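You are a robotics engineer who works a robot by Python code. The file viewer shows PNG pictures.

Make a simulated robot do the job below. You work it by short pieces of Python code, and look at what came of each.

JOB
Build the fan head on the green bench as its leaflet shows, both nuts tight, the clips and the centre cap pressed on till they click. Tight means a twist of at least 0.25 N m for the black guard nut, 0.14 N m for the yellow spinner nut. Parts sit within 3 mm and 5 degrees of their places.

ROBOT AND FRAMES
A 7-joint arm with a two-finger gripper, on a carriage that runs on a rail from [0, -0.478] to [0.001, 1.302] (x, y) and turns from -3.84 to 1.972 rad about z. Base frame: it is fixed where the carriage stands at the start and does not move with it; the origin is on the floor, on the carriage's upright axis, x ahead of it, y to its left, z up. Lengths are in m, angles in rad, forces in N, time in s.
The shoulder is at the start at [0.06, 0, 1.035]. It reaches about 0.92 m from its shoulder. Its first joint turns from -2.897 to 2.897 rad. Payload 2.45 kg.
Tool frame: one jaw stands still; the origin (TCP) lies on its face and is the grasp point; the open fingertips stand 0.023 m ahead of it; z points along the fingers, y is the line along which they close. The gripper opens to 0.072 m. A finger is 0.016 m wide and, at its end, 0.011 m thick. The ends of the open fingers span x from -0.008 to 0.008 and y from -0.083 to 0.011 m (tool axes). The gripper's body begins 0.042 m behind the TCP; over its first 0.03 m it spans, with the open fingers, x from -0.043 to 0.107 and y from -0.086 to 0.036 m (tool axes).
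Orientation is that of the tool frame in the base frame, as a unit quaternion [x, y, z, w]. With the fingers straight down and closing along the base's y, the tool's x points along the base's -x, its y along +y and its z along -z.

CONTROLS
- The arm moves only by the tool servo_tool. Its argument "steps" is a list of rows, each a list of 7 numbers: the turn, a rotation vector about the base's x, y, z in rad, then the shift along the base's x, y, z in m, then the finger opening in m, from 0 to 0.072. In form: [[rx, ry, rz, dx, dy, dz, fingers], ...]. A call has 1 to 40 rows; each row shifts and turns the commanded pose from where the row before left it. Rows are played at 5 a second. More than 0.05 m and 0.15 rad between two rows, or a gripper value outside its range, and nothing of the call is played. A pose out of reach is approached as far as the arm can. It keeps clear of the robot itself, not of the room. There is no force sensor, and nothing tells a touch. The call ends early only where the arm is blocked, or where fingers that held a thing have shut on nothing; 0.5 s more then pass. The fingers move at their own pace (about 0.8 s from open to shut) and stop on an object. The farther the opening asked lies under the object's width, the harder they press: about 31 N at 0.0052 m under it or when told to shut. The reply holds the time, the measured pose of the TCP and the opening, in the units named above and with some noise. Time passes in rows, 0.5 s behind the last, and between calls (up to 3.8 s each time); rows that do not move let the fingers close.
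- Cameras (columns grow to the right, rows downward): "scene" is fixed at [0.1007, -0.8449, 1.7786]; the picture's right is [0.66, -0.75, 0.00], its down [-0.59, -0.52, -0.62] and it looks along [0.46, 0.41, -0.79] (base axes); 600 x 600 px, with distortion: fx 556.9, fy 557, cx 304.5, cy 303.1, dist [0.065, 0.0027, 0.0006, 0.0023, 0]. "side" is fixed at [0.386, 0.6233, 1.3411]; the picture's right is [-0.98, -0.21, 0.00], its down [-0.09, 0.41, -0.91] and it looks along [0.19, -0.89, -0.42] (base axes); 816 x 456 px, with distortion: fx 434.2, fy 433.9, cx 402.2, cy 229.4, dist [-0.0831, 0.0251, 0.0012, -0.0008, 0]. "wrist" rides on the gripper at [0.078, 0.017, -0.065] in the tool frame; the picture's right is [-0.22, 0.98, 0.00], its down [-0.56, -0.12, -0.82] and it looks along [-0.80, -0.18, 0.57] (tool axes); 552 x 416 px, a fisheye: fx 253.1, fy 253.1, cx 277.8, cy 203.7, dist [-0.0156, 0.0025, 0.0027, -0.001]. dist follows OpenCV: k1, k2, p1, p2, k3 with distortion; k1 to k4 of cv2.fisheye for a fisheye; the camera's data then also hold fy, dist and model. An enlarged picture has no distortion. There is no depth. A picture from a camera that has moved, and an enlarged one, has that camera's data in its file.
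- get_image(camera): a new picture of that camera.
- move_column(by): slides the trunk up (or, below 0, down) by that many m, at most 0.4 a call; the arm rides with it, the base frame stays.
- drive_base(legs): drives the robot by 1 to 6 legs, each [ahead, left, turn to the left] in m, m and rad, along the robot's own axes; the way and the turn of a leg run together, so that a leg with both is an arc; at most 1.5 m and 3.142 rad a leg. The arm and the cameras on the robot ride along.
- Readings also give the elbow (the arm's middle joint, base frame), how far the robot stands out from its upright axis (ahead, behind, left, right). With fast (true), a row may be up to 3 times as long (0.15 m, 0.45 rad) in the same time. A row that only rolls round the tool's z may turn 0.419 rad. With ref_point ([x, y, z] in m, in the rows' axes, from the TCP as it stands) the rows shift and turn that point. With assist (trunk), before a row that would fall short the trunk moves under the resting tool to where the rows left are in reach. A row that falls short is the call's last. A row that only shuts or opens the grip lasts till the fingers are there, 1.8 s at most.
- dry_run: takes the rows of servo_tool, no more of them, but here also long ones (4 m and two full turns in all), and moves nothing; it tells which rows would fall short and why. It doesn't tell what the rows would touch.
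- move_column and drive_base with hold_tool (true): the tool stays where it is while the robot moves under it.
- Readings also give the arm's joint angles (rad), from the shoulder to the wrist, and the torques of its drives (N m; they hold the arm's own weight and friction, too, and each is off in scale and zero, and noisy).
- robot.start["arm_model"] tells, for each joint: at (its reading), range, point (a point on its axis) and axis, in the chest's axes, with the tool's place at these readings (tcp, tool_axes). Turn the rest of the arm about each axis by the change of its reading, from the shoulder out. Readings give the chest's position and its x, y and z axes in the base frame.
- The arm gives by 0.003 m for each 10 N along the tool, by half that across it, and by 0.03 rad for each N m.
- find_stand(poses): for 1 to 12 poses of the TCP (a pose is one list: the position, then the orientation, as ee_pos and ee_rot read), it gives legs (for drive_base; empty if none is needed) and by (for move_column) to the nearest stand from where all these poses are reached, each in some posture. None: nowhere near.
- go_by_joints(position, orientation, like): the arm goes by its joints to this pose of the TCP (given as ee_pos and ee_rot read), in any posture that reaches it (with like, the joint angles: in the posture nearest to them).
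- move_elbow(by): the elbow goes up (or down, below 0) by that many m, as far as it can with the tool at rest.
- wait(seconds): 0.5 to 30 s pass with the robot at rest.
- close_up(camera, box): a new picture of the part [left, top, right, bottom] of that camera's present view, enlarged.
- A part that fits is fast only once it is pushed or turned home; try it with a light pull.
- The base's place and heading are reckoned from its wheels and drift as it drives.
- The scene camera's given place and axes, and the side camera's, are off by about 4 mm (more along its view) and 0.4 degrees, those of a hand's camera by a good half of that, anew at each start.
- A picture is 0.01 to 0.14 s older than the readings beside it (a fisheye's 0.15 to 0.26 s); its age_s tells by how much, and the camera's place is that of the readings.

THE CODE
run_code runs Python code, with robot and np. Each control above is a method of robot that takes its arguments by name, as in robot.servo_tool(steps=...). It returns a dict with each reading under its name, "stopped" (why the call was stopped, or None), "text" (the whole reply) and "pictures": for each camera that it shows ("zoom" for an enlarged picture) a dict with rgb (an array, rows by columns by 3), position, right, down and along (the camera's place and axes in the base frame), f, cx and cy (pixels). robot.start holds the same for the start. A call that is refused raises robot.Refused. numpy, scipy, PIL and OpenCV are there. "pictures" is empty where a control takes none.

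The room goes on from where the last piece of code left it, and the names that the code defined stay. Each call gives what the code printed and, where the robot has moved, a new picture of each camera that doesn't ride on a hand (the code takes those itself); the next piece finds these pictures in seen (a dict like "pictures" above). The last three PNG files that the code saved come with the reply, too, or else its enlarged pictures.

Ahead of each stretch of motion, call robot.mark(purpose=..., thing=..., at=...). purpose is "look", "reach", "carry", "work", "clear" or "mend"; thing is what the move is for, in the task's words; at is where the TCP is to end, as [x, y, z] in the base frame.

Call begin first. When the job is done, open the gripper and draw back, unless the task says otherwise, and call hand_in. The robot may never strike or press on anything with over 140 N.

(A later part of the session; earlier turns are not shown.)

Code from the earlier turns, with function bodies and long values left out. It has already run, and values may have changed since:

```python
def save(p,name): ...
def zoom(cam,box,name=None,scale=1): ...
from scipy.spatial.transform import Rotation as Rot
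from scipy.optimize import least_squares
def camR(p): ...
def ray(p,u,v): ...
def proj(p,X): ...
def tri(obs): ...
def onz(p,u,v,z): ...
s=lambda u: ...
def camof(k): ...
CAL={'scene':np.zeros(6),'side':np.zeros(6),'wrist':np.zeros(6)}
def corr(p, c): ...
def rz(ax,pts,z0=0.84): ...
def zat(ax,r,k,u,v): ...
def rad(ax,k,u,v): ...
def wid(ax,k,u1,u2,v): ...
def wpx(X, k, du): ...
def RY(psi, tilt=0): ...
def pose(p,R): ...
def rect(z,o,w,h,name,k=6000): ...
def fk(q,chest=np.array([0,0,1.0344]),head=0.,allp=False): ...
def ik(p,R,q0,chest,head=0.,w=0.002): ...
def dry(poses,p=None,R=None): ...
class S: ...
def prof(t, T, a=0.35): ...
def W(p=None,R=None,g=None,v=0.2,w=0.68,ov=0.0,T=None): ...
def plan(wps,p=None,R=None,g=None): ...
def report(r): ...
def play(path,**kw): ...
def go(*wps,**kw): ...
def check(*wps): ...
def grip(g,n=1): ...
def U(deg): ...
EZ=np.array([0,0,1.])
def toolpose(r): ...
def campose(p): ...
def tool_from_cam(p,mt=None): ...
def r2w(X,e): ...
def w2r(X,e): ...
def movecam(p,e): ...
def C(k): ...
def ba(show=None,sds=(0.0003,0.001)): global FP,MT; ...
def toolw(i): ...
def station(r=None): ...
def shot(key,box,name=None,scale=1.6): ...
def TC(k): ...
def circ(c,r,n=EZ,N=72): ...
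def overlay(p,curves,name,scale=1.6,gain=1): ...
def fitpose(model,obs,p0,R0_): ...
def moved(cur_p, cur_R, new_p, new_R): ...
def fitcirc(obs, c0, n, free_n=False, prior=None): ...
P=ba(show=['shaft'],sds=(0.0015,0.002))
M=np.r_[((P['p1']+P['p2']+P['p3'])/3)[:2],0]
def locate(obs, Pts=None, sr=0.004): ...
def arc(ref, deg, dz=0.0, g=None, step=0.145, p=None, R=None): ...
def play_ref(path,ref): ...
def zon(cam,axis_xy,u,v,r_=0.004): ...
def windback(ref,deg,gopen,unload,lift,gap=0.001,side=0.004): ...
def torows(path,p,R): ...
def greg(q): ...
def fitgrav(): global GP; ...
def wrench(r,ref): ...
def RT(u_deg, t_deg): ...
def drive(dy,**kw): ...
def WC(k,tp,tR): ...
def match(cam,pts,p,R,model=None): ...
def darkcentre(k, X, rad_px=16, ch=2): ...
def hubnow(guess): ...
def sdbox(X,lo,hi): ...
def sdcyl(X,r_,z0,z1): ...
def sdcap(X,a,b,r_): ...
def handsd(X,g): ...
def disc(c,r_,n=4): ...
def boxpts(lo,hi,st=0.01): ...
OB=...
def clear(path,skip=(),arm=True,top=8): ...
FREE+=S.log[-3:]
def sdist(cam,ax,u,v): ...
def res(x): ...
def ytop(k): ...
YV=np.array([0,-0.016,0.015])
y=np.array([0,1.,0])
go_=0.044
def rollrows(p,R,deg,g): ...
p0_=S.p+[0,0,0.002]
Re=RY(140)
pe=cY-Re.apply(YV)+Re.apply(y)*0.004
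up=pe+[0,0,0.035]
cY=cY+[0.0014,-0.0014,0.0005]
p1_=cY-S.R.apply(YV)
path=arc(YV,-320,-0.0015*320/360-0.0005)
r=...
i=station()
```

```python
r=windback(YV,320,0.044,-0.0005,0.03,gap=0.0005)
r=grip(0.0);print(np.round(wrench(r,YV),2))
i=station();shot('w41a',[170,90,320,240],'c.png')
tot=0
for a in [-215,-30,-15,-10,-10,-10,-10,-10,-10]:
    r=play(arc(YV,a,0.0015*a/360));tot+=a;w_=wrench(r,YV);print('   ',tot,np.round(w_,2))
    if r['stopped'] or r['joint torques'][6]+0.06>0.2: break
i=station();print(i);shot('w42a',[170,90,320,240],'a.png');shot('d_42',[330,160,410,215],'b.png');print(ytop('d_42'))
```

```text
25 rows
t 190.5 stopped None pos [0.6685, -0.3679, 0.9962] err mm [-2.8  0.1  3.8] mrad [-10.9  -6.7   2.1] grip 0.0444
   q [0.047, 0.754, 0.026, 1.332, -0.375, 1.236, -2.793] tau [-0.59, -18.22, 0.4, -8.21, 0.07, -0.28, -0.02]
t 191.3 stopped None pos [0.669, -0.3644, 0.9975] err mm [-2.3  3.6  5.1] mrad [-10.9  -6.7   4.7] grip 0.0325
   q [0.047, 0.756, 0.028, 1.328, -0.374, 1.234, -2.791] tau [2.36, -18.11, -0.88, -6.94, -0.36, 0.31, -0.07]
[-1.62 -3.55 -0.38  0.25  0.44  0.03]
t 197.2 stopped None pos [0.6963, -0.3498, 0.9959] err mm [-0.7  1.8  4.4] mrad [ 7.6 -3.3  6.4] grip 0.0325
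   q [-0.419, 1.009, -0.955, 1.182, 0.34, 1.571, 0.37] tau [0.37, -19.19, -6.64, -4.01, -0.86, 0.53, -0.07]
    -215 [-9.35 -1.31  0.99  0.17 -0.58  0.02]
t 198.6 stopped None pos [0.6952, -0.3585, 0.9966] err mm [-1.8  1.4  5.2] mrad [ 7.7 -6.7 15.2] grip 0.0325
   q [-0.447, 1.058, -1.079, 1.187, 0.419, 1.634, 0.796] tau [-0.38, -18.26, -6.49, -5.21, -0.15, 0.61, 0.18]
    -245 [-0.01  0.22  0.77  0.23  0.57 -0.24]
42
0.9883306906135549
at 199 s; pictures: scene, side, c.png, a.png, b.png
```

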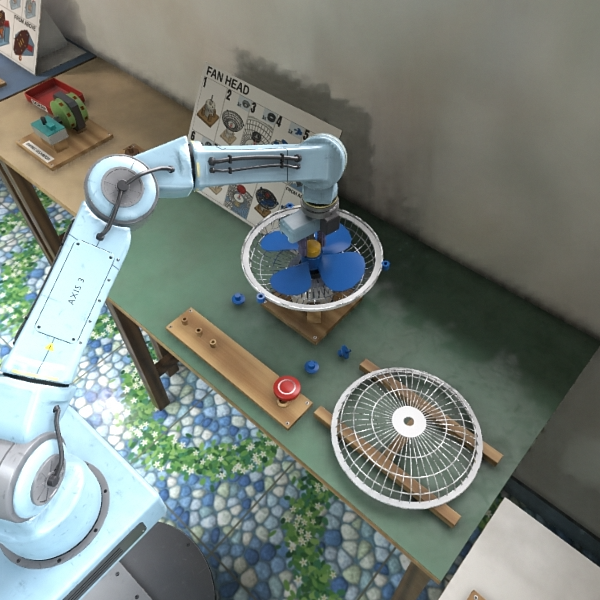

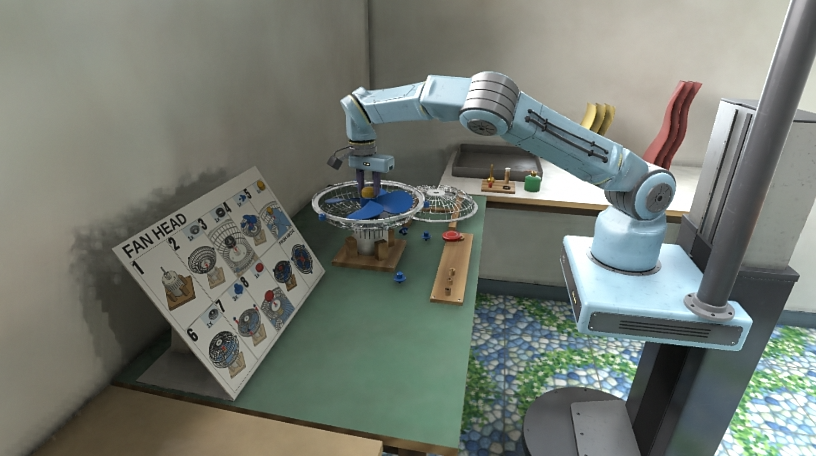

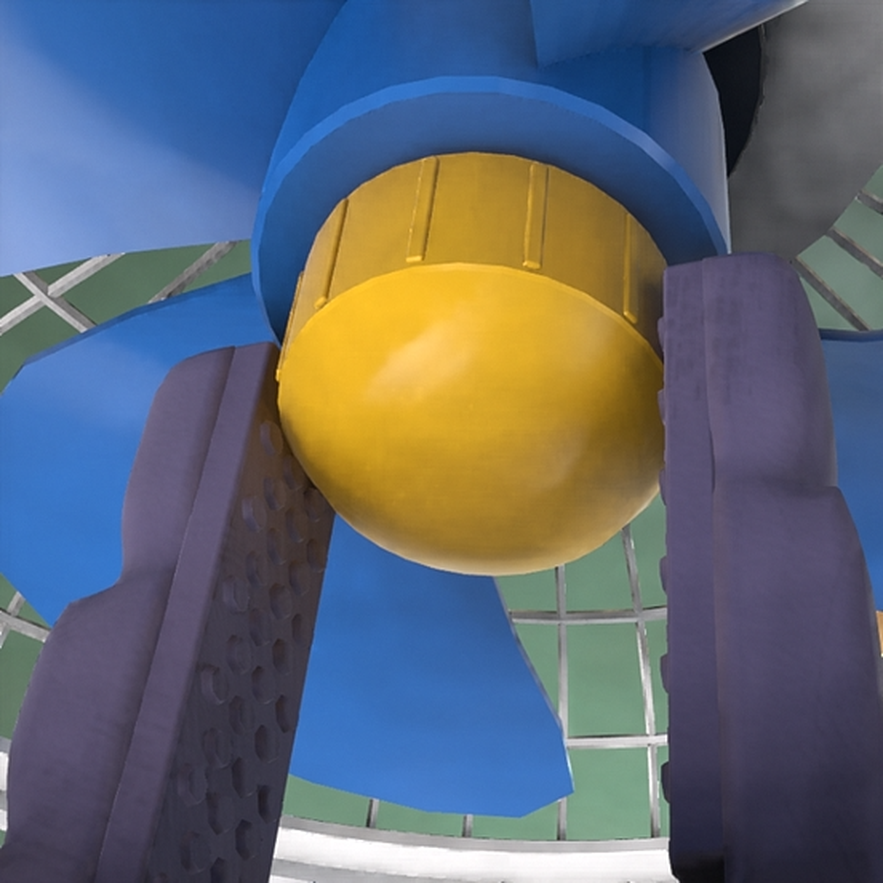

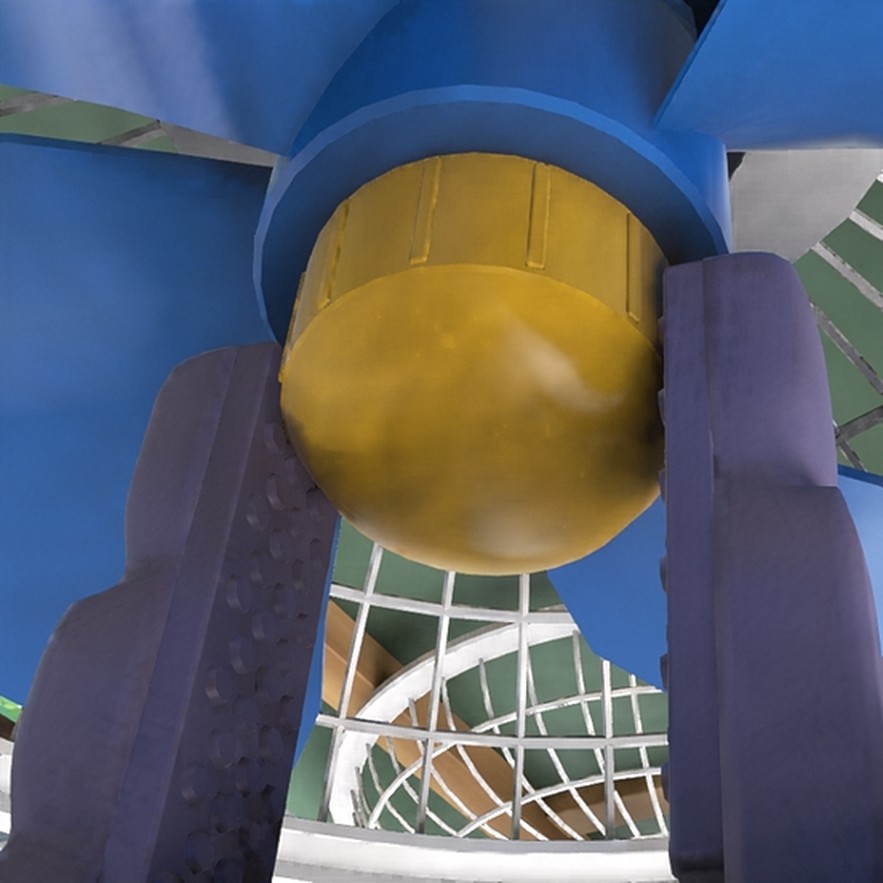

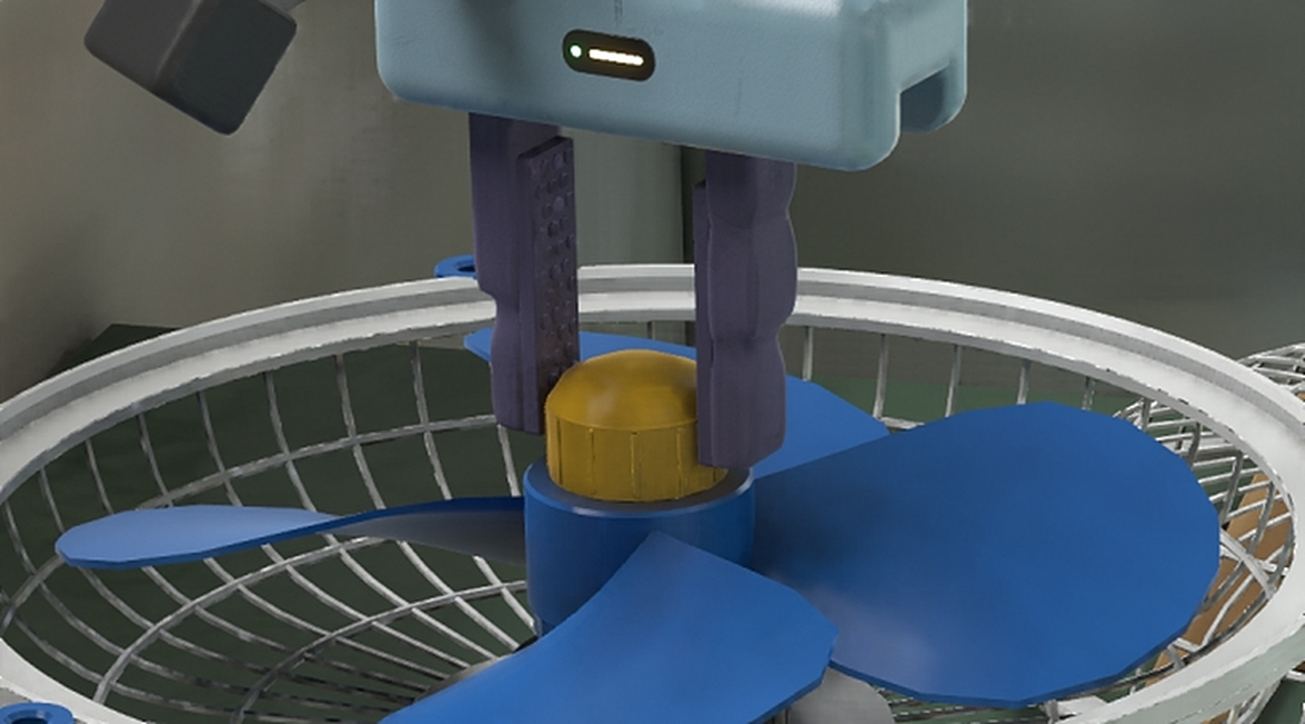

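```python
for j in range(4):
    r=play(arc(YV,-5,0));w_=wrench(r,YV);print('   ',np.round(w_,2))
    if r['stopped'] or (r['joint torques'][6]+0.06>0.33 and w_[5]<-0.3): break
print([(x['time'],x['chest position'][2]) for x in S.log[-14:]])
i=station();print(i);shot('w43a',[170,90,320,240],'a.png')
shot('s_fr',[322,420,422,520],'b.png');shot('d_fr',[425,178,497,228],'c.png')
sc=corr(robot.start['pictures']['scene'],CAL['scene']); sd=corr(robot.start['pictures']['side'],CAL['side'])
print('platform corner',tri([(sc,163,505),(sd,565,238)]),onz(sd,586,306,0.8),onz(sd,750,314,0.8))
```

```text
t 199.2 stopped None pos [0.6953, -0.3589, 0.9956] err mm [-1.3  2.4  4.2] mrad [ 6.9 -9.8 16.4] grip 0.0325
   q [-0.456, 1.075, -1.121, 1.192, 0.447, 1.66, 0.85] tau [0.16, -18.54, -6.69, -3.79, -0.39, 0.51, 0.18]
    [-5.83 -0.27 -0.35  0.15 -0.41 -0.27]
t 199.8 stopped None pos [0.6938, -0.36, 0.9962] err mm [-2.3  2.5  4.8] mrad [ 5.4 -8.4 13.3] grip 0.0325
   q [-0.461, 1.084, -1.141, 1.194, 0.457, 1.672, 0.923] tau [-0.78, -18.57, -6.84, -4.18, -0.02, 0.48, 0.2]
    [-5.5   0.95 -0.29  0.07 -0.77 -0.29]
t 200.4 stopped None pos [0.6943, -0.3617, 0.9958] err mm [-1.1  2.1  4.4] mrad [ -0.2 -11.7  18.9] grip 0.0325
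   q [-0.466, 1.093, -1.162, 1.199, 0.469, 1.681, 0.993] tau [-0.33, -18.48, -6.47, -3.03, -0.25, 0.76, 0.32]
    [-8.83  0.85 -1.15  0.14 -0.89 -0.43]
[(157.7, 1.0356), (162.8, 1.0354), (168.3, 1.0348), (174.2, 1.0368), (175.0, 1.0368), (180.5, 1.0369), (185.0, 1.0368), (190.5, 1.0346), (191.3, 1.0346), (197.2, 1.0349), (198.6, 1.0349), (199.2, 1.0346), (199.8, 1.0346), (200.4, 1.0347)]
43
platform corner (array([ 0.1753, -0.4654,  0.8444]), array([0.0001, 0.0001])) [ 0.153 -0.217  0.8  ] [-0.2032 -0.2551  0.8   ]
at 200 s; pictures: scene, side, a.png, b.png, c.png
```

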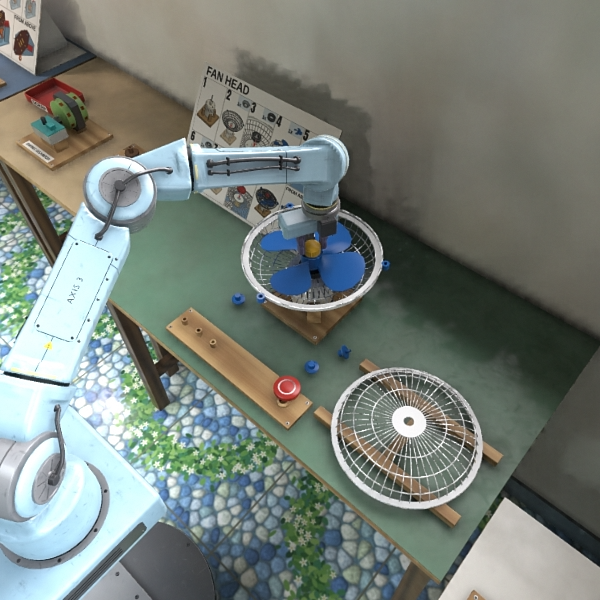

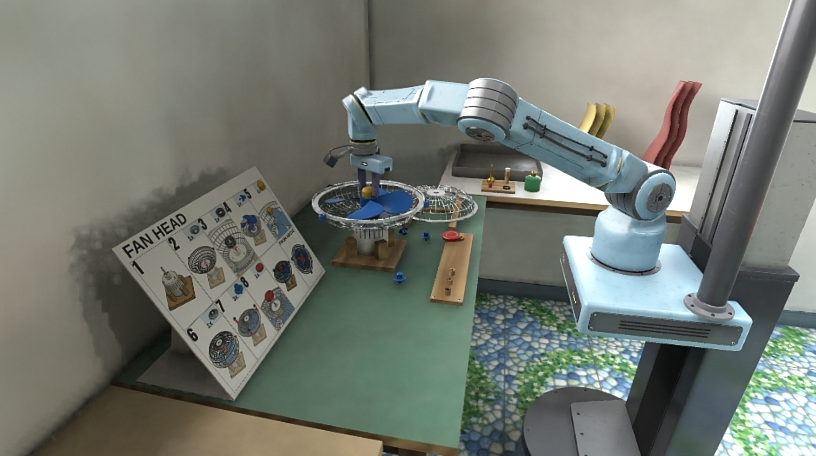

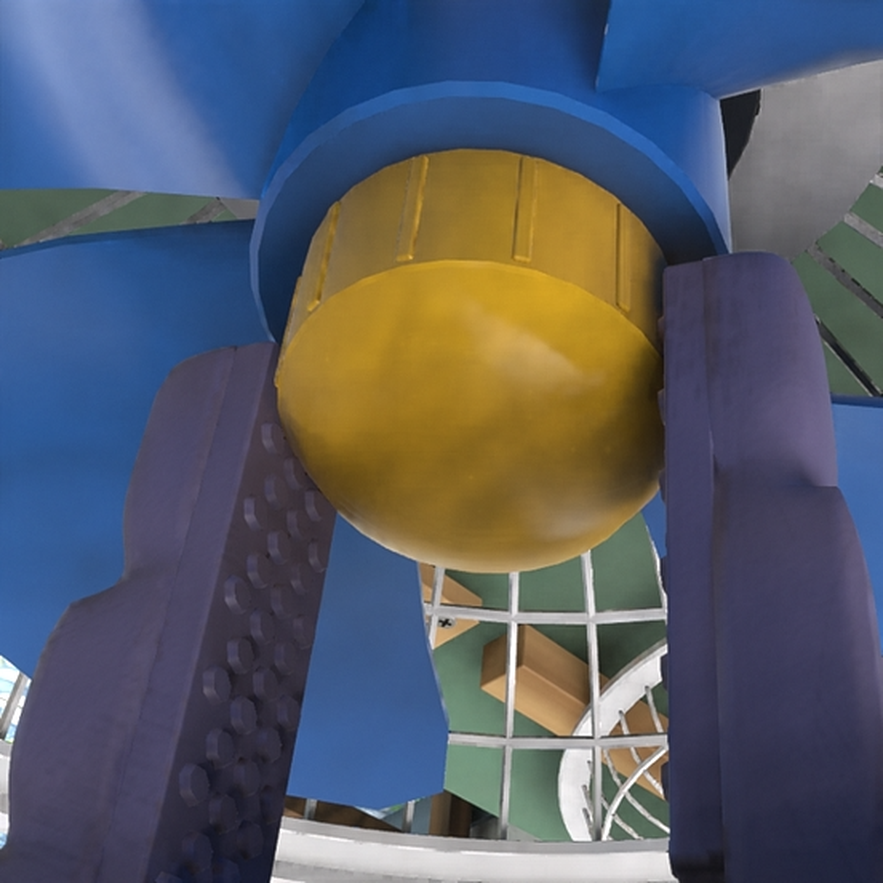

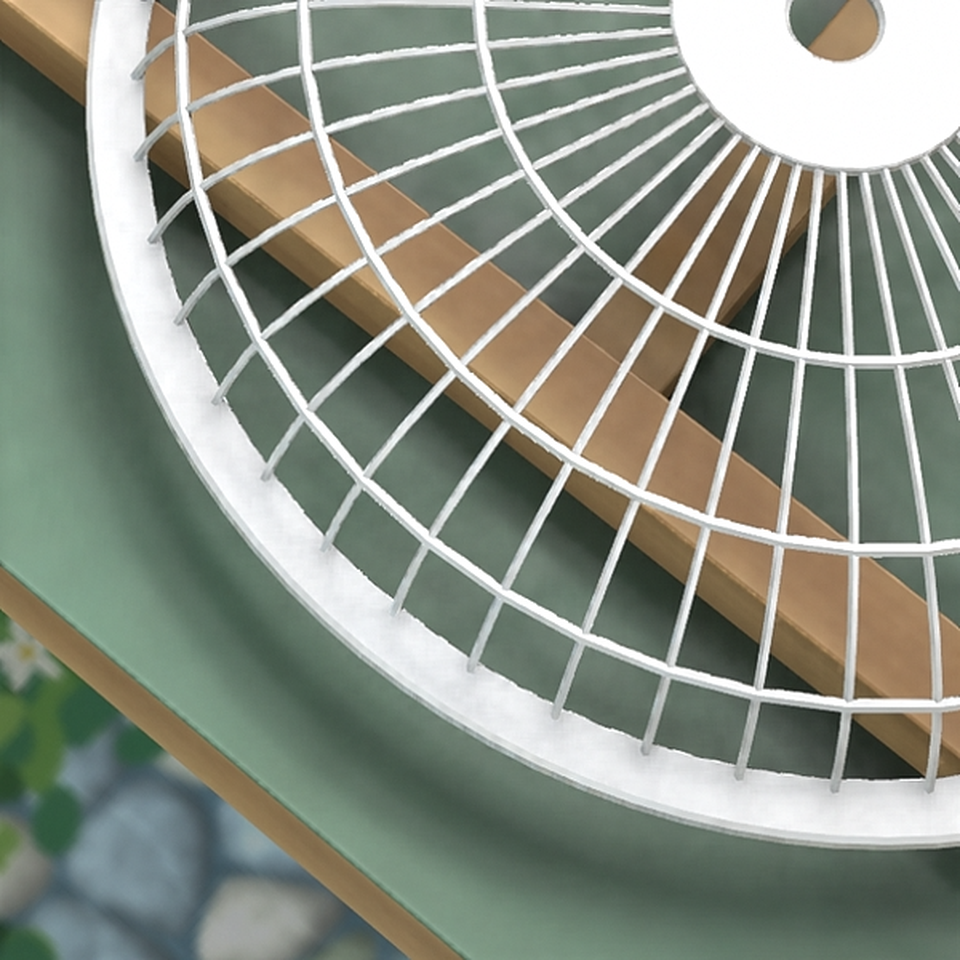

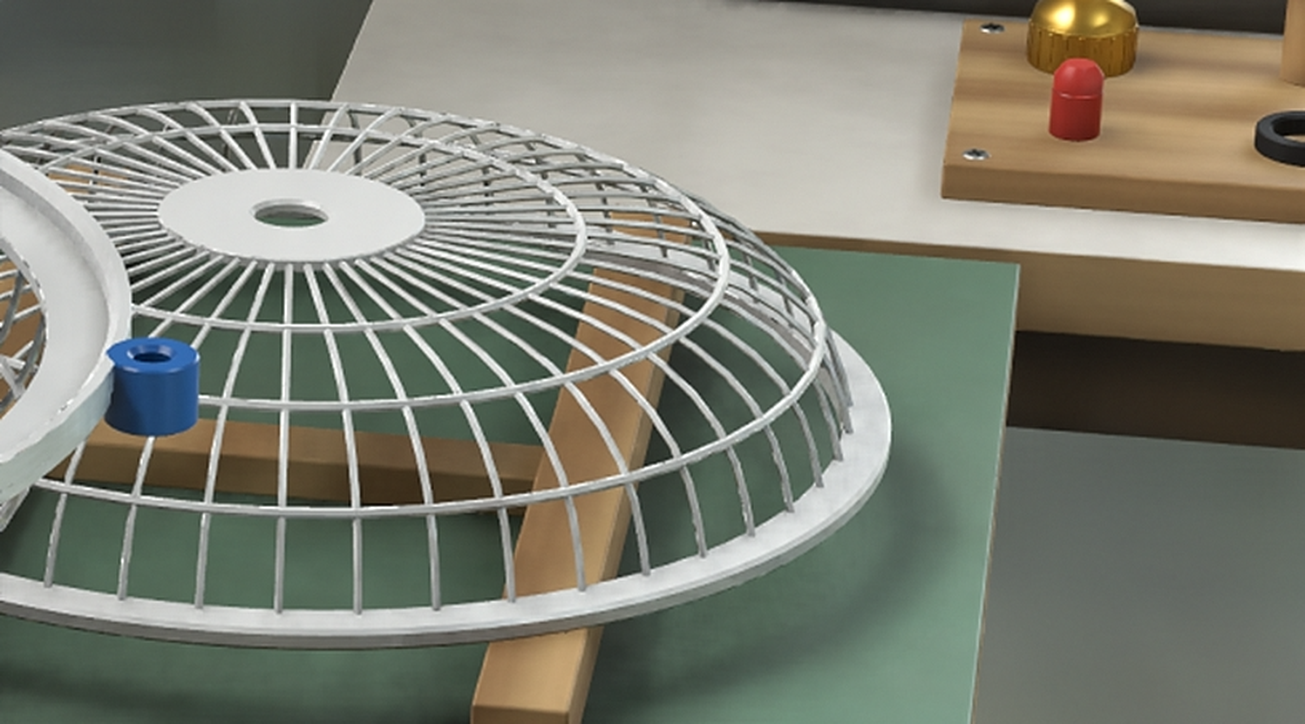

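```python
f=P['fc'];print(f)
print('outer top',rz(f,[('s_fr',90,130),('s_fr',200,465),('s_fr',450,713),('s_fr',920,838),('d_fr',280,634),('d_fr',891,420),('d_fr',700,584)]))
print('outer bottom',rz(f,[('s_fr',85,130),('s_fr',450,727),('s_fr',920,849),('d_fr',280,649),('d_fr',891,435),('d_fr',700,600)]))
print('wire feet',rz(f,[('s_fr',471,671),('s_fr',326,551),('s_fr',836,791),('s_fr',152,242),('d_fr',279,612),('d_fr',702,556),('d_fr',848,432)]))
print('inner top',rz(f,[('s_fr',430,628),('s_fr',880,780),('s_fr',143,120),('d_fr',240,604),('d_fr',670,557)]))
print('ring3',rz(f,[('s_fr',504,594),('s_fr',850,707),('s_fr',186,110),('d_fr',282,510),('d_fr',683,461),('d_fr',820,330)]))
print('batten top',tri([(C('d_front'),s(769),s(589)),(C('s_front'),s(54),s(305))]))
for u,v in [(471,671),(326,551),(397,613),(265,479),(217,404),(179,323)]:
    X=onz(C('s_fr'),s(u),s(v),0.82)-f;print(np.degrees(np.arctan2(X[1],X[0]))%360,np.hypot(X[0],X[1]))
g=(P['k1']+P['k2']+P['k3'])/3
for nm,u,v,z in [('lip top inner',0,105,0.848),('lip top outer',0,55,0.848),('flange outer',0,150,0.843),('flange outer',200,750,0.843),('lip outer',245,750,0.848),('flange inner',95,800,0.843)]:
    print(nm,np.linalg.norm((onz(C('w1b'),s(u),s(v),z)-g)[:2]))
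shot('s_lip',[300,195,400,295],'a.png');shot('d_lip',[305,172,365,222],'b.png');
```

```text
[ 0.5534 -0.6866  0.8626]
outer top (array([0.136 , 0.8198]), array([-0.2 , -0.04,  0.23, -0.29,  0.18,  0.32, -0.2 ]))
outer bottom (array([0.1368, 0.8166]), array([-0.15,  0.56, -0.13, -0.09, -0.21,  0.01]))
wire feet (array([0.1277, 0.821 ]), array([ 0.43,  0.13,  0.48, -0.14, -0.  , -0.17, -0.72]))
inner top (array([0.1259, 0.8219]), array([ 0.16,  0.3 , -0.16,  0.55, -0.85]))
ring3 (array([0.1195, 0.8404]), array([ 0.37,  0.5 , -0.51, -0.53,  0.58, -0.41]))
batten top (array([ 0.4928, -0.5353,  0.8147]), array([0.0003, 0.0003]))
187.53523709559835 0.12772719592111134
172.71789475867274 0.12746159340795407
180.1945831911847 0.12699595692911034
165.0986009850712 0.12748482806153835
157.73840269832112 0.12738126365532176
150.1423434443172 0.12724213872434847
lip top inner 0.1388035929266138
lip top outer 0.14050842669603644
flange outer 0.13529855272577515
flange outer 0.13648511070281377
lip outer 0.14101239731842644
flange inner 0.1263297050544253
at 200 s; pictures: a.png, b.png
```

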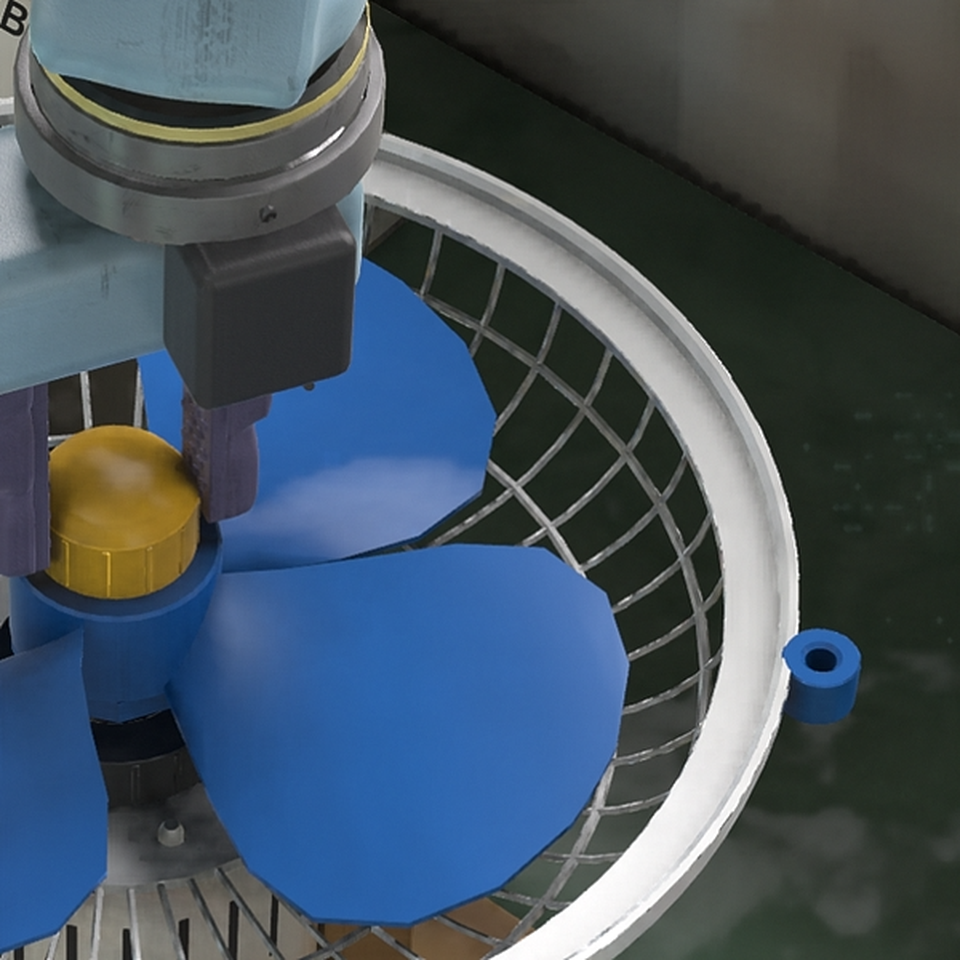

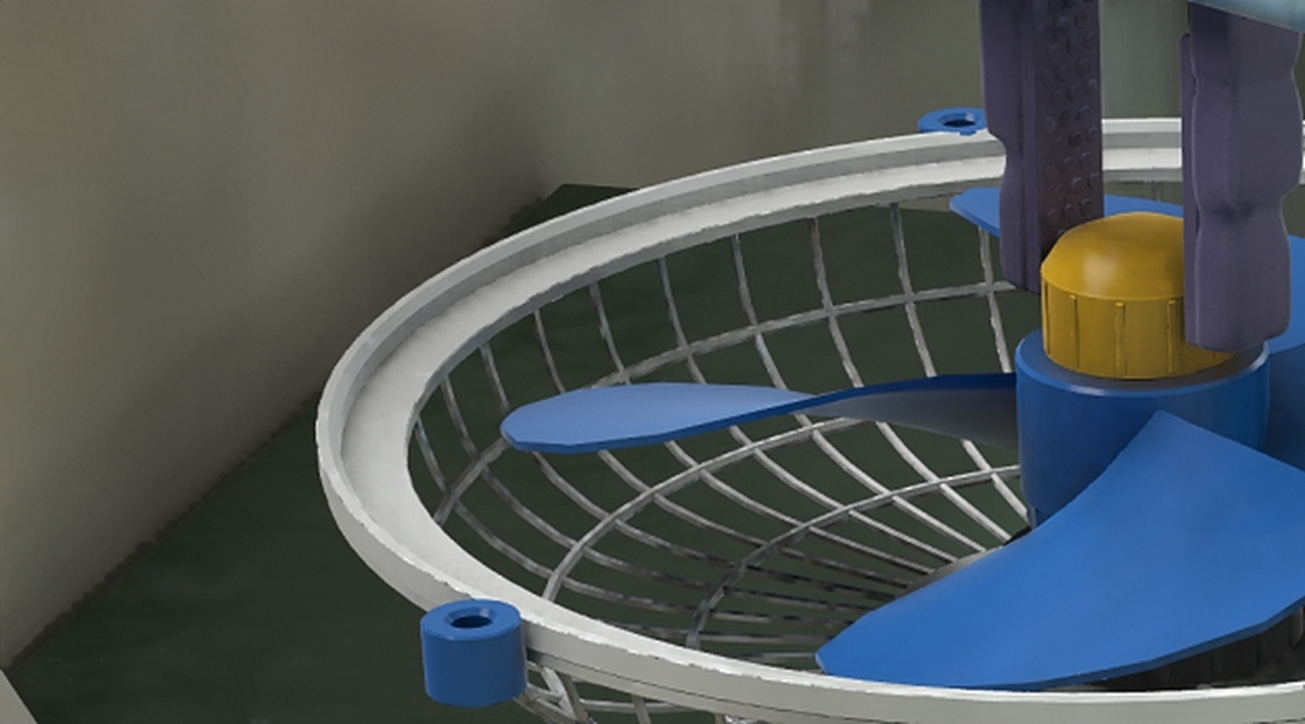

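```python
def RH(head,alpha):
    # fingers toward heading, dipped by alpha; still jaw below
    u=U(head);a=np.radians(alpha);z=np.cos(a)*u-np.sin(a)*EZ;y_=-np.sin(a)*u-np.cos(a)*EZ
    return Rot.from_matrix(np.c_[np.cross(y_,z),y_,z])
TIP=np.array([0,0,0.0236]);ch=np.array([0.0003,-0.3517,1.035])
Rf=RH(0.2,0);pf=np.array([f[0],f[1],0.8152])-0.1292*U(0.2)-Rf.apply(TIP)
Rg=RH(30.2,3.6);pgp=M+[0,0,0.971]-0.129*U(30.2)-Rg.apply(TIP);Rg2=RH(30.2,37);pg2=M+[0,0,0.964]-0.14*U(30.2)-Rg2.apply(TIP)
rng=np.random.default_rng(0);sols=[]
for t in range(40):
    q0=np.array([1.0,1.0,0,2.1,rng.uniform(-2.8,2.8),rng.choice([-1.8,1.8]),rng.uniform(-3,3)])+np.r_[rng.normal(0,.15,4),0,0,0]
    q,e=ik(pf,Rf,q0,ch,0.0087,w=np.array([.01,.01,.01,.001,.0001,.0001,.0001]))
    if e<1e-3 and all(np.abs(q-x).max()>0.6 for x in sols): sols.append(q)
seq=plan([W(pf+[0,0,0.21]),W(pgp+[0,0,0.05],Rg,ov=0.5),W(pgp),W(pg2,Rg2)],pf,Rf,0.0)
for q in sols:
    print('pick',np.round(q,2),'elbow',np.round(fk(q,ch,allp=True)[2][3],2));Q=[]
    for a,b,g_ in seq: q,e=ik(a,b,q,ch,0.0087);Q.append(np.r_[q,e])
    Q=np.array(Q);print('   min',np.round(Q.min(0),2),'\n   max',np.round(Q.max(0),3),'\n   end',np.round(q,2))
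print(S.last['joint angles'])
```

```text
pick [ 1.11  1.21 -0.03  2.11 -0.43 -2.06 -1.03] elbow [ 0.23 -0.71  1.14]
   min [ 0.3   0.5  -0.15  2.12 -1.01 -2.06 -1.03  0.  ] 
   max [ 1.114  1.206  0.098  2.388 -0.435 -0.942 -0.808  0.   ] 
   end [ 0.3   0.5  -0.15  2.25 -1.01 -0.94 -0.82]
pick [ 1.08  1.22 -0.06  2.11  1.31  2.11  0.71] elbow [ 0.24 -0.7   1.14]
   min [ 0.19  0.52 -0.27  2.12  1.31  1.01  0.71  0.  ] 
   max [ 1.084  1.207 -0.022  2.388  1.677  2.105  1.826  0.   ] 
   end [ 0.19  0.52 -0.27  2.25  1.61  1.01  1.83]
[-0.466, 1.093, -1.162, 1.199, 0.469, 1.681, 0.993]
at 200 s; pictures: none, as the robot has not moved
```

```python
S.p=S.p+[0,0,0.0035]
yv=S.R.apply([0,1,0]);pa=S.p+yv*0.004+[0,0,0.055]
robot.mark(purpose='clear',thing='yellow spinner nut',at=pa.tolist())
r=play([(S.p,S.R,0.042)]+plan([W(S.p+yv*0.004,T=0.4),W(pa,v=0.15,ov=0.25)],g=0.042))
OB['spin']=disc(M+[0,0,0.989],0.017,2)
OFF=np.array([-0.003,0.003,0.0005])
pre=pf-OFF-U(0.2)*0.034+[0,0,0.004]
path=check(W([0.40,-0.66,1.0],Rf,0.02,w=0.72),W(pre+[-0.02,0,0.01],v=0.15,ov=0.7),W(pre,v=0.05,ov=0.4));clear(path)
print((Rf*S.R.inv()).as_rotvec())
shot('d_44',[330,160,410,215],'b.png');print(ytop('d_44'))
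```

```text
t 202.4 stopped None pos [0.6942, -0.365, 1.051] err mm [-4.7  0.8  1.1] mrad [ 6.7 -7.7  9. ] grip 0.0416
   q [-0.435, 1.026, -1.161, 1.103, 0.349, 1.806, 1.002] tau [-0.74, -18.18, -6.15, -5.1, 0.0, 0.01, -0.08]
31 rows: every row is in reach
clearances mm: [(('bench', 'F'), 8, 30), (('front', 'F'), 27, 30), (('front', 'M'), 33, 30), (('spin', 'F'), 36, 2), (('spin', 'M'), 38, 0), (('bench', 'M'), 41, 30), (('blade', 'F'), 45, 6), (('rim', 'F'), 46, 8)] q end [ 0.92  1.25 -0.34  2.14  1.03  2.58  0.48]
[ 1.9265 -0.5126 -1.9247]
0.9884185616968875
at 202 s; pictures: scene, side, b.png
```

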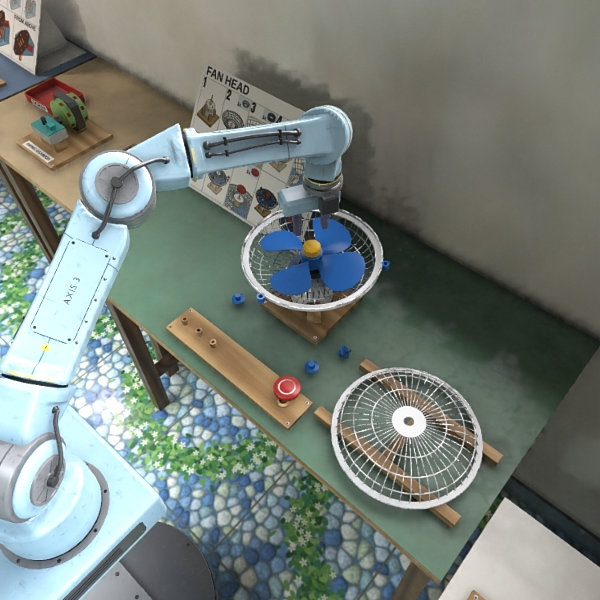

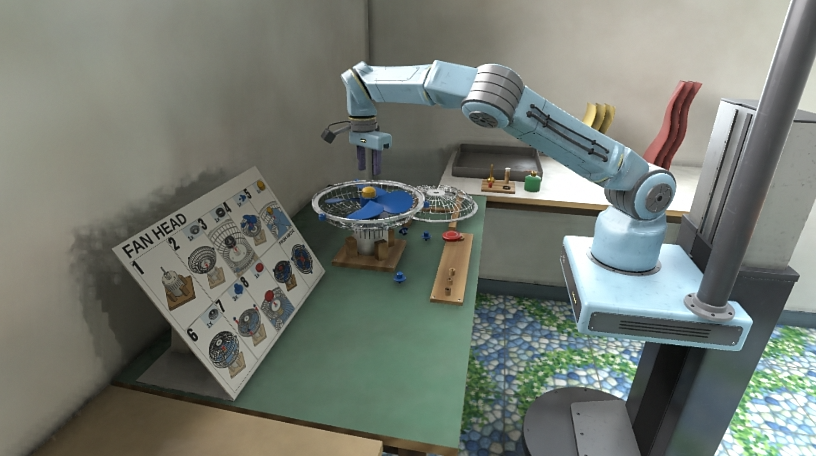

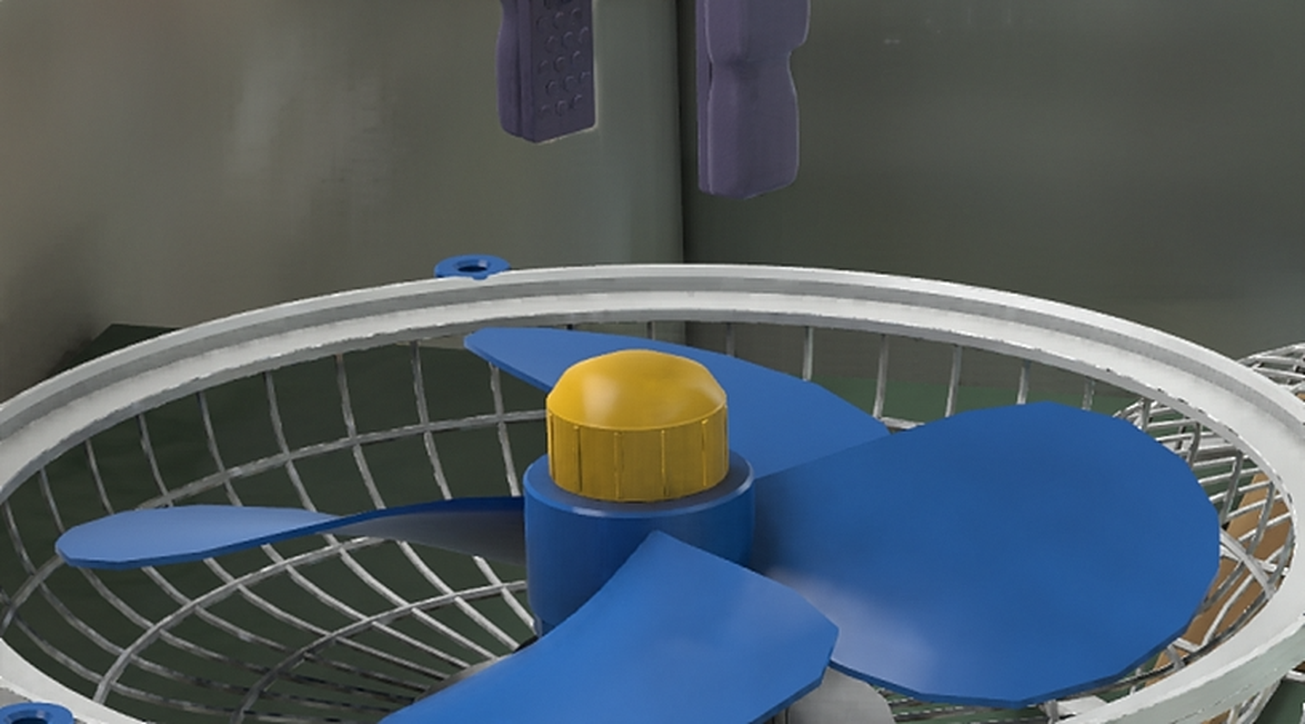

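```python
robot.mark(purpose='reach',thing='front guard',at=(pf-OFF).tolist())
r=play(path);print(r['elbow'])
i=station();print(i);shot('w45a',[130,30,350,250],'a.png');shot('d_45',[440,180,540,245],'b.png');shot('s_45',[270,430,380,540],'c.png')
```

```text
t 208.9 stopped None pos [0.3657, -0.6874, 0.8184] err mm [-3.9  2.8 -0.3] mrad [-2.  -0.  -1.5] grip 0.0207
   q [1.005, 1.23, -0.243, 2.159, 1.107, 2.403, 0.545] tau [-0.43, -16.23, -1.17, 0.59, -0.09, 0.58, -0.11]
[0.2672, -0.6883, 1.1373]
44
at 209 s; pictures: scene, side, a.png, b.png, c.png
```

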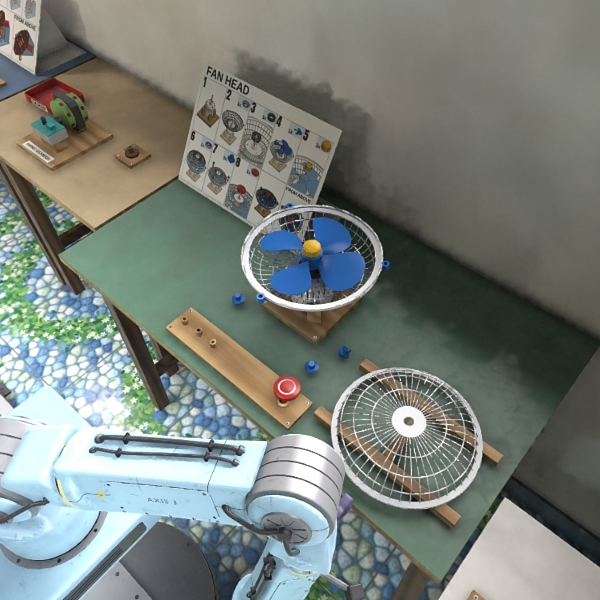

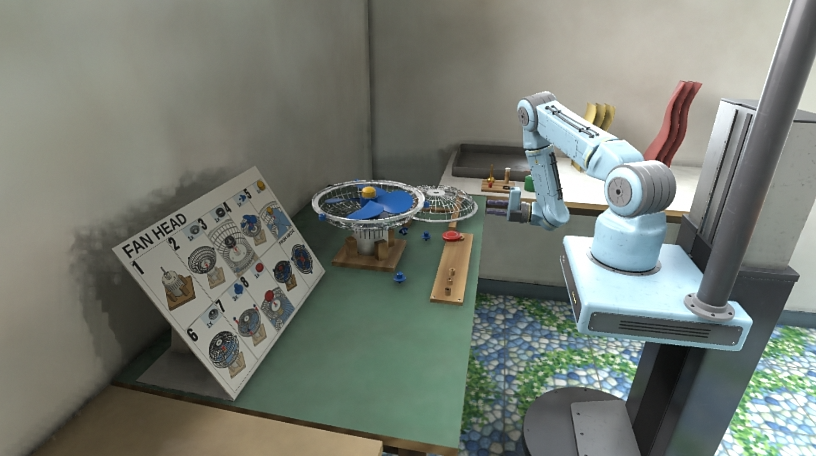

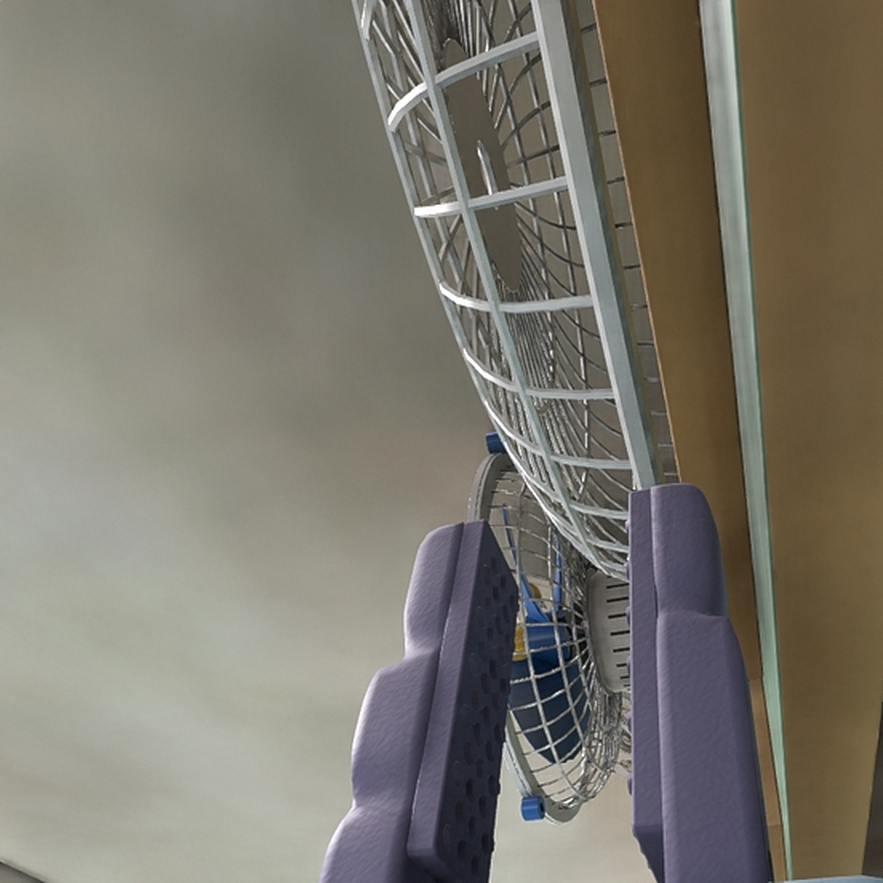

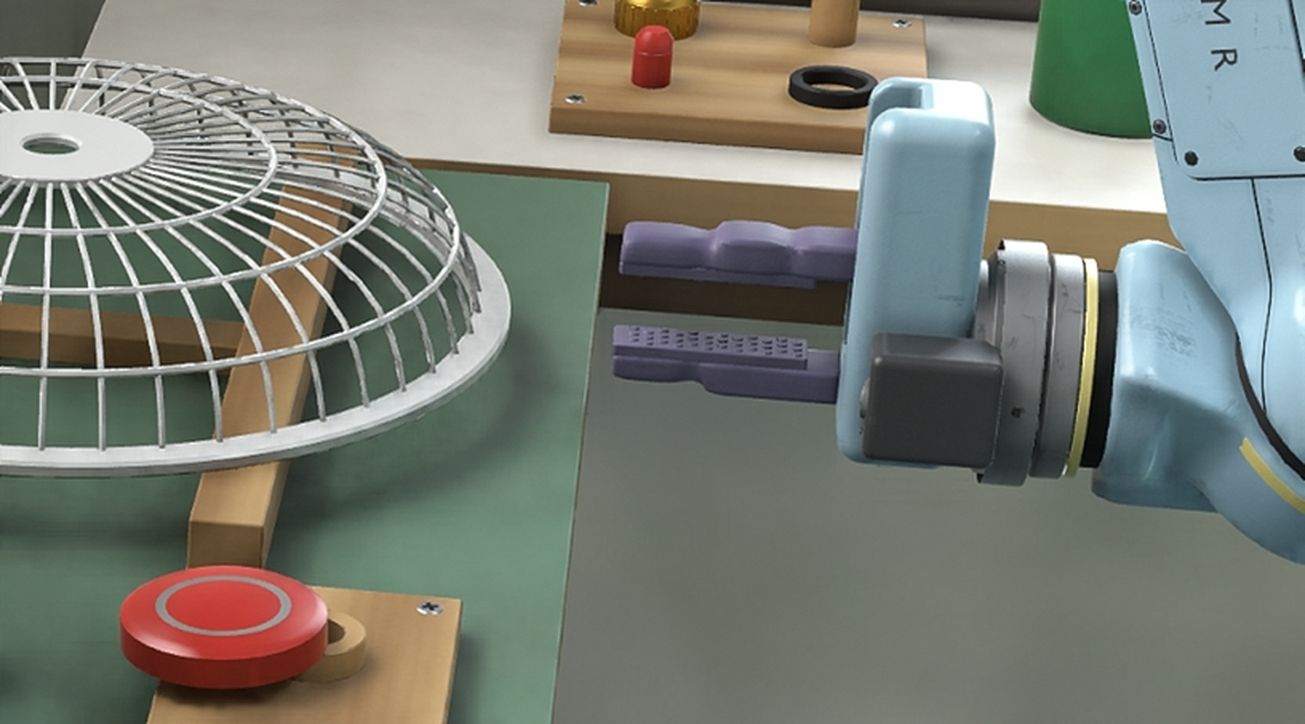

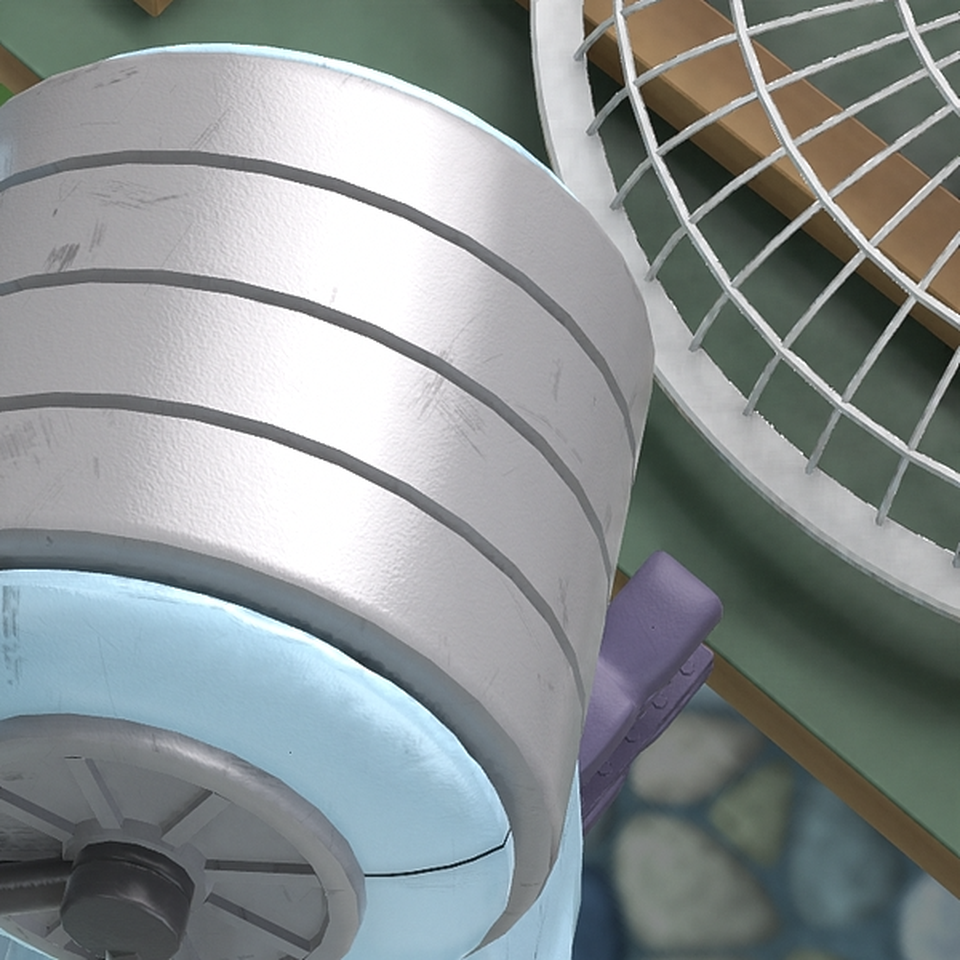

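```python
p0_,R0_=toolpose(S.last);F0=np.array([f[0],f[1],0])
def zrim(cam,u,v,ax,r_): return zon(cam,ax[:2],u,v,r_)
def res(x):
    tp=x[:3];tR=Rot.from_rotvec(x[3:6])*R0_;r_=[]
    for k,L_,uv in [('d_45',[.0076,.0009,.0236],(615,325)),('d_45',[-.0076,.0009,.0236],(612,346)),('s_45',[.0076,.0009,.0236],(713,654))]:
        r_+=list(proj(C(k),tp+tR.apply(L_))[0]-s(np.array(uv,float)))
    cw=WC('w45a',tp,tR)
    for u,v in [(533,0),(567,185),(593,300),(632,465)]: r_.append((zrim(cw,u,v,F0,0.1365)-x[6])*3000)
    for u,v in [(562,0),(590,185),(613,300),(650,465)]: r_.append((zrim(cw,u,v,F0,0.1365)-x[7])*3000)
    for u,v in [(736,0),(752,400),(791,870)]:
        o,d=ray(cw,s(u),s(v));r_.append(((o+d*(0.3928-o[0])/d[0])[2]-0.7982)*3000)
    for k,uv in [('K3',(493,441)),('K1',(532,809))]: r_+=list((proj(cw,P[k]-[0,0,0.0055])[0]-s(np.array(uv,float)))*0.5)
    return np.r_[r_,x[3:6]/0.004,(x[6]-0.8202)*1000]
o=least_squares(res,np.r_[p0_,0,0,0,0.82,0.816],x_scale=0.001);print(o.x,np.round(o.fun,1));tp=o.x[:3];tR=Rot.from_rotvec(o.x[3:6])*R0_
print('tip',tp+tR.apply(TIP)-F0,'off',tp-S.p,(tR*S.R.inv()).as_rotvec())
cw=WC('w45a',tp,tR)
for u,v in [(538,43),(567,184),(592,301),(614,394),(630,465)]:
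    X=onz(cw,s(u),s(v),0.8215)-F0;print(np.degrees(np.arctan2(X[1],X[0]))%360,np.hypot(X[0],X[1]))
```

```text
[ 0.3636 -0.685   0.819  -0.0136  0.0313 -0.0549  0.8198  0.8164] [  0.8  -0.8  -0.3  -1.4   1.1  -1.8   0.3   1.1   0.   -1.7  -0.8   1.4   0.8  -1.4  -1.9   1.6  -3.1  -2.2  12.7  13.8 -32.1  -3.4   7.8 -13.7  -0.4]
tip [-0.1662  0.0003  0.8183] off [-0.006   0.0052  0.0003] [-0.0157  0.0314 -0.0564]
203.29712391194522 0.12408153522697546
195.4335900332301 0.1218321546681458
187.26799107605694 0.12022693734771639
178.32006957549342 0.1169011211595977
170.31535529590548 0.11802631424692515
at 209 s; pictures: none, as the robot has not moved
```

```python
def res(x):
    tp=x[:3];tR=Rot.from_rotvec(x[3:6])*R0_;r_=[]
    for k,L_,uv in [('d_45',[.0076,.0009,.0236],(615,325)),('d_45',[-.0076,.0009,.0236],(612,346)),('s_45',[.0076,.0009,.0236],(713,654))]:
        r_+=list(proj(C(k),tp+tR.apply(L_))[0]-s(np.array(uv,float)))
    cw=WC('w45a',tp,tR)
    for u,v in [(533,0),(567,185),(593,300),(632,465)]: r_.append((zrim(cw,u,v,F0,0.1365)-x[6])*3000)
    for u,v in [(562,0),(590,185),(613,300),(650,465)]: r_.append((zrim(cw,u,v,F0,0.1365)-x[7])*3000)
    for u,v in [(736,0),(752,400),(791,870)]:
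        o,d=ray(cw,s(u),s(v));r_.append(((o+d*(0.3928-o[0])/d[0])[2]-0.7982)*3000)
    for k,uv in [('K3',(493,441)),('K2',(532,809))]: r_+=list((proj(cw,P[k]-[0,0,0.0055])[0]-s(np.array(uv,float)))*0.5)
    return np.r_[r_,x[3:6]/0.004,(x[6]-0.8202)*1000]
o=least_squares(res,np.r_[p0_,0,0,0,0.82,0.816],x_scale=0.001);print(o.x,np.round(o.fun,1));tp=o.x[:3];tR=Rot.from_rotvec(o.x[3:6])*R0_
print('tip',tp+tR.apply(TIP)-F0,'off',tp-S.p,(tR*S.R.inv()).as_rotvec())
cw=WC('w45a',tp,tR)
for u,v in [(538,43),(567,184),(592,301),(614,394),(630,465)]:
    z_=zon(cw,F0[:2],u,v,0.128);X=onz(cw,s(u),s(v),z_)-F0;print(np.degrees(np.arctan2(X[1],X[0]))%360,z_)
```

```text
[ 0.3631 -0.6862  0.8182 -0.0036  0.0011 -0.0001  0.8203  0.817 ] [ 0.8 -0.3  1.6 -1.1  0.8 -1.6 -0.5  0.7  0.1 -0.2 -1.5  0.9  0.8 -0.2 -2.6  1.5 -0.7  1.   0.2 -0.2 -0.2 -0.9  0.3 -0.   0.1]
tip [-0.1667  0.0004  0.8182] off [-0.0065  0.004  -0.0005] [-0.0056  0.0011 -0.0016]
201.785669475335 0.8215986477121021
194.54462952120673 0.821530228068419
187.2713609763079 0.8215664155421392
179.96205568788065 0.8214808893338457
172.69159648421646 0.821829579966938
at 209 s; pictures: none, as the robot has not moved
```

```python
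p1_=S.p+[0.0370,-0.0006,-0.003]
r=go(W(S.p+[0.012,-0.0006,-0.003],Rot.from_rotvec([0.004,0,0])*S.R,v=0.04),W(p1_,v=0.035,ov=0.3))
i=station();print(i);shot('w46a',[220,60,350,190],'a.png');shot('d_46',[445,185,515,230],'b.png');shot('s_46',[300,440,400,540],'c.png')
```

```text
t 210.8 stopped None pos [0.4036, -0.6889, 0.8166] err mm [-3.   1.9  0.9] mrad [-8.   2.  -1.5] grip 0.0207
   q [0.897, 1.241, -0.264, 2.105, 1.218, 2.41, 0.623] tau [-0.01, -16.51, -1.59, -0.44, 0.02, 0.67, -0.06]
45
at 211 s; pictures: scene, side, a.png, b.png, c.png
```

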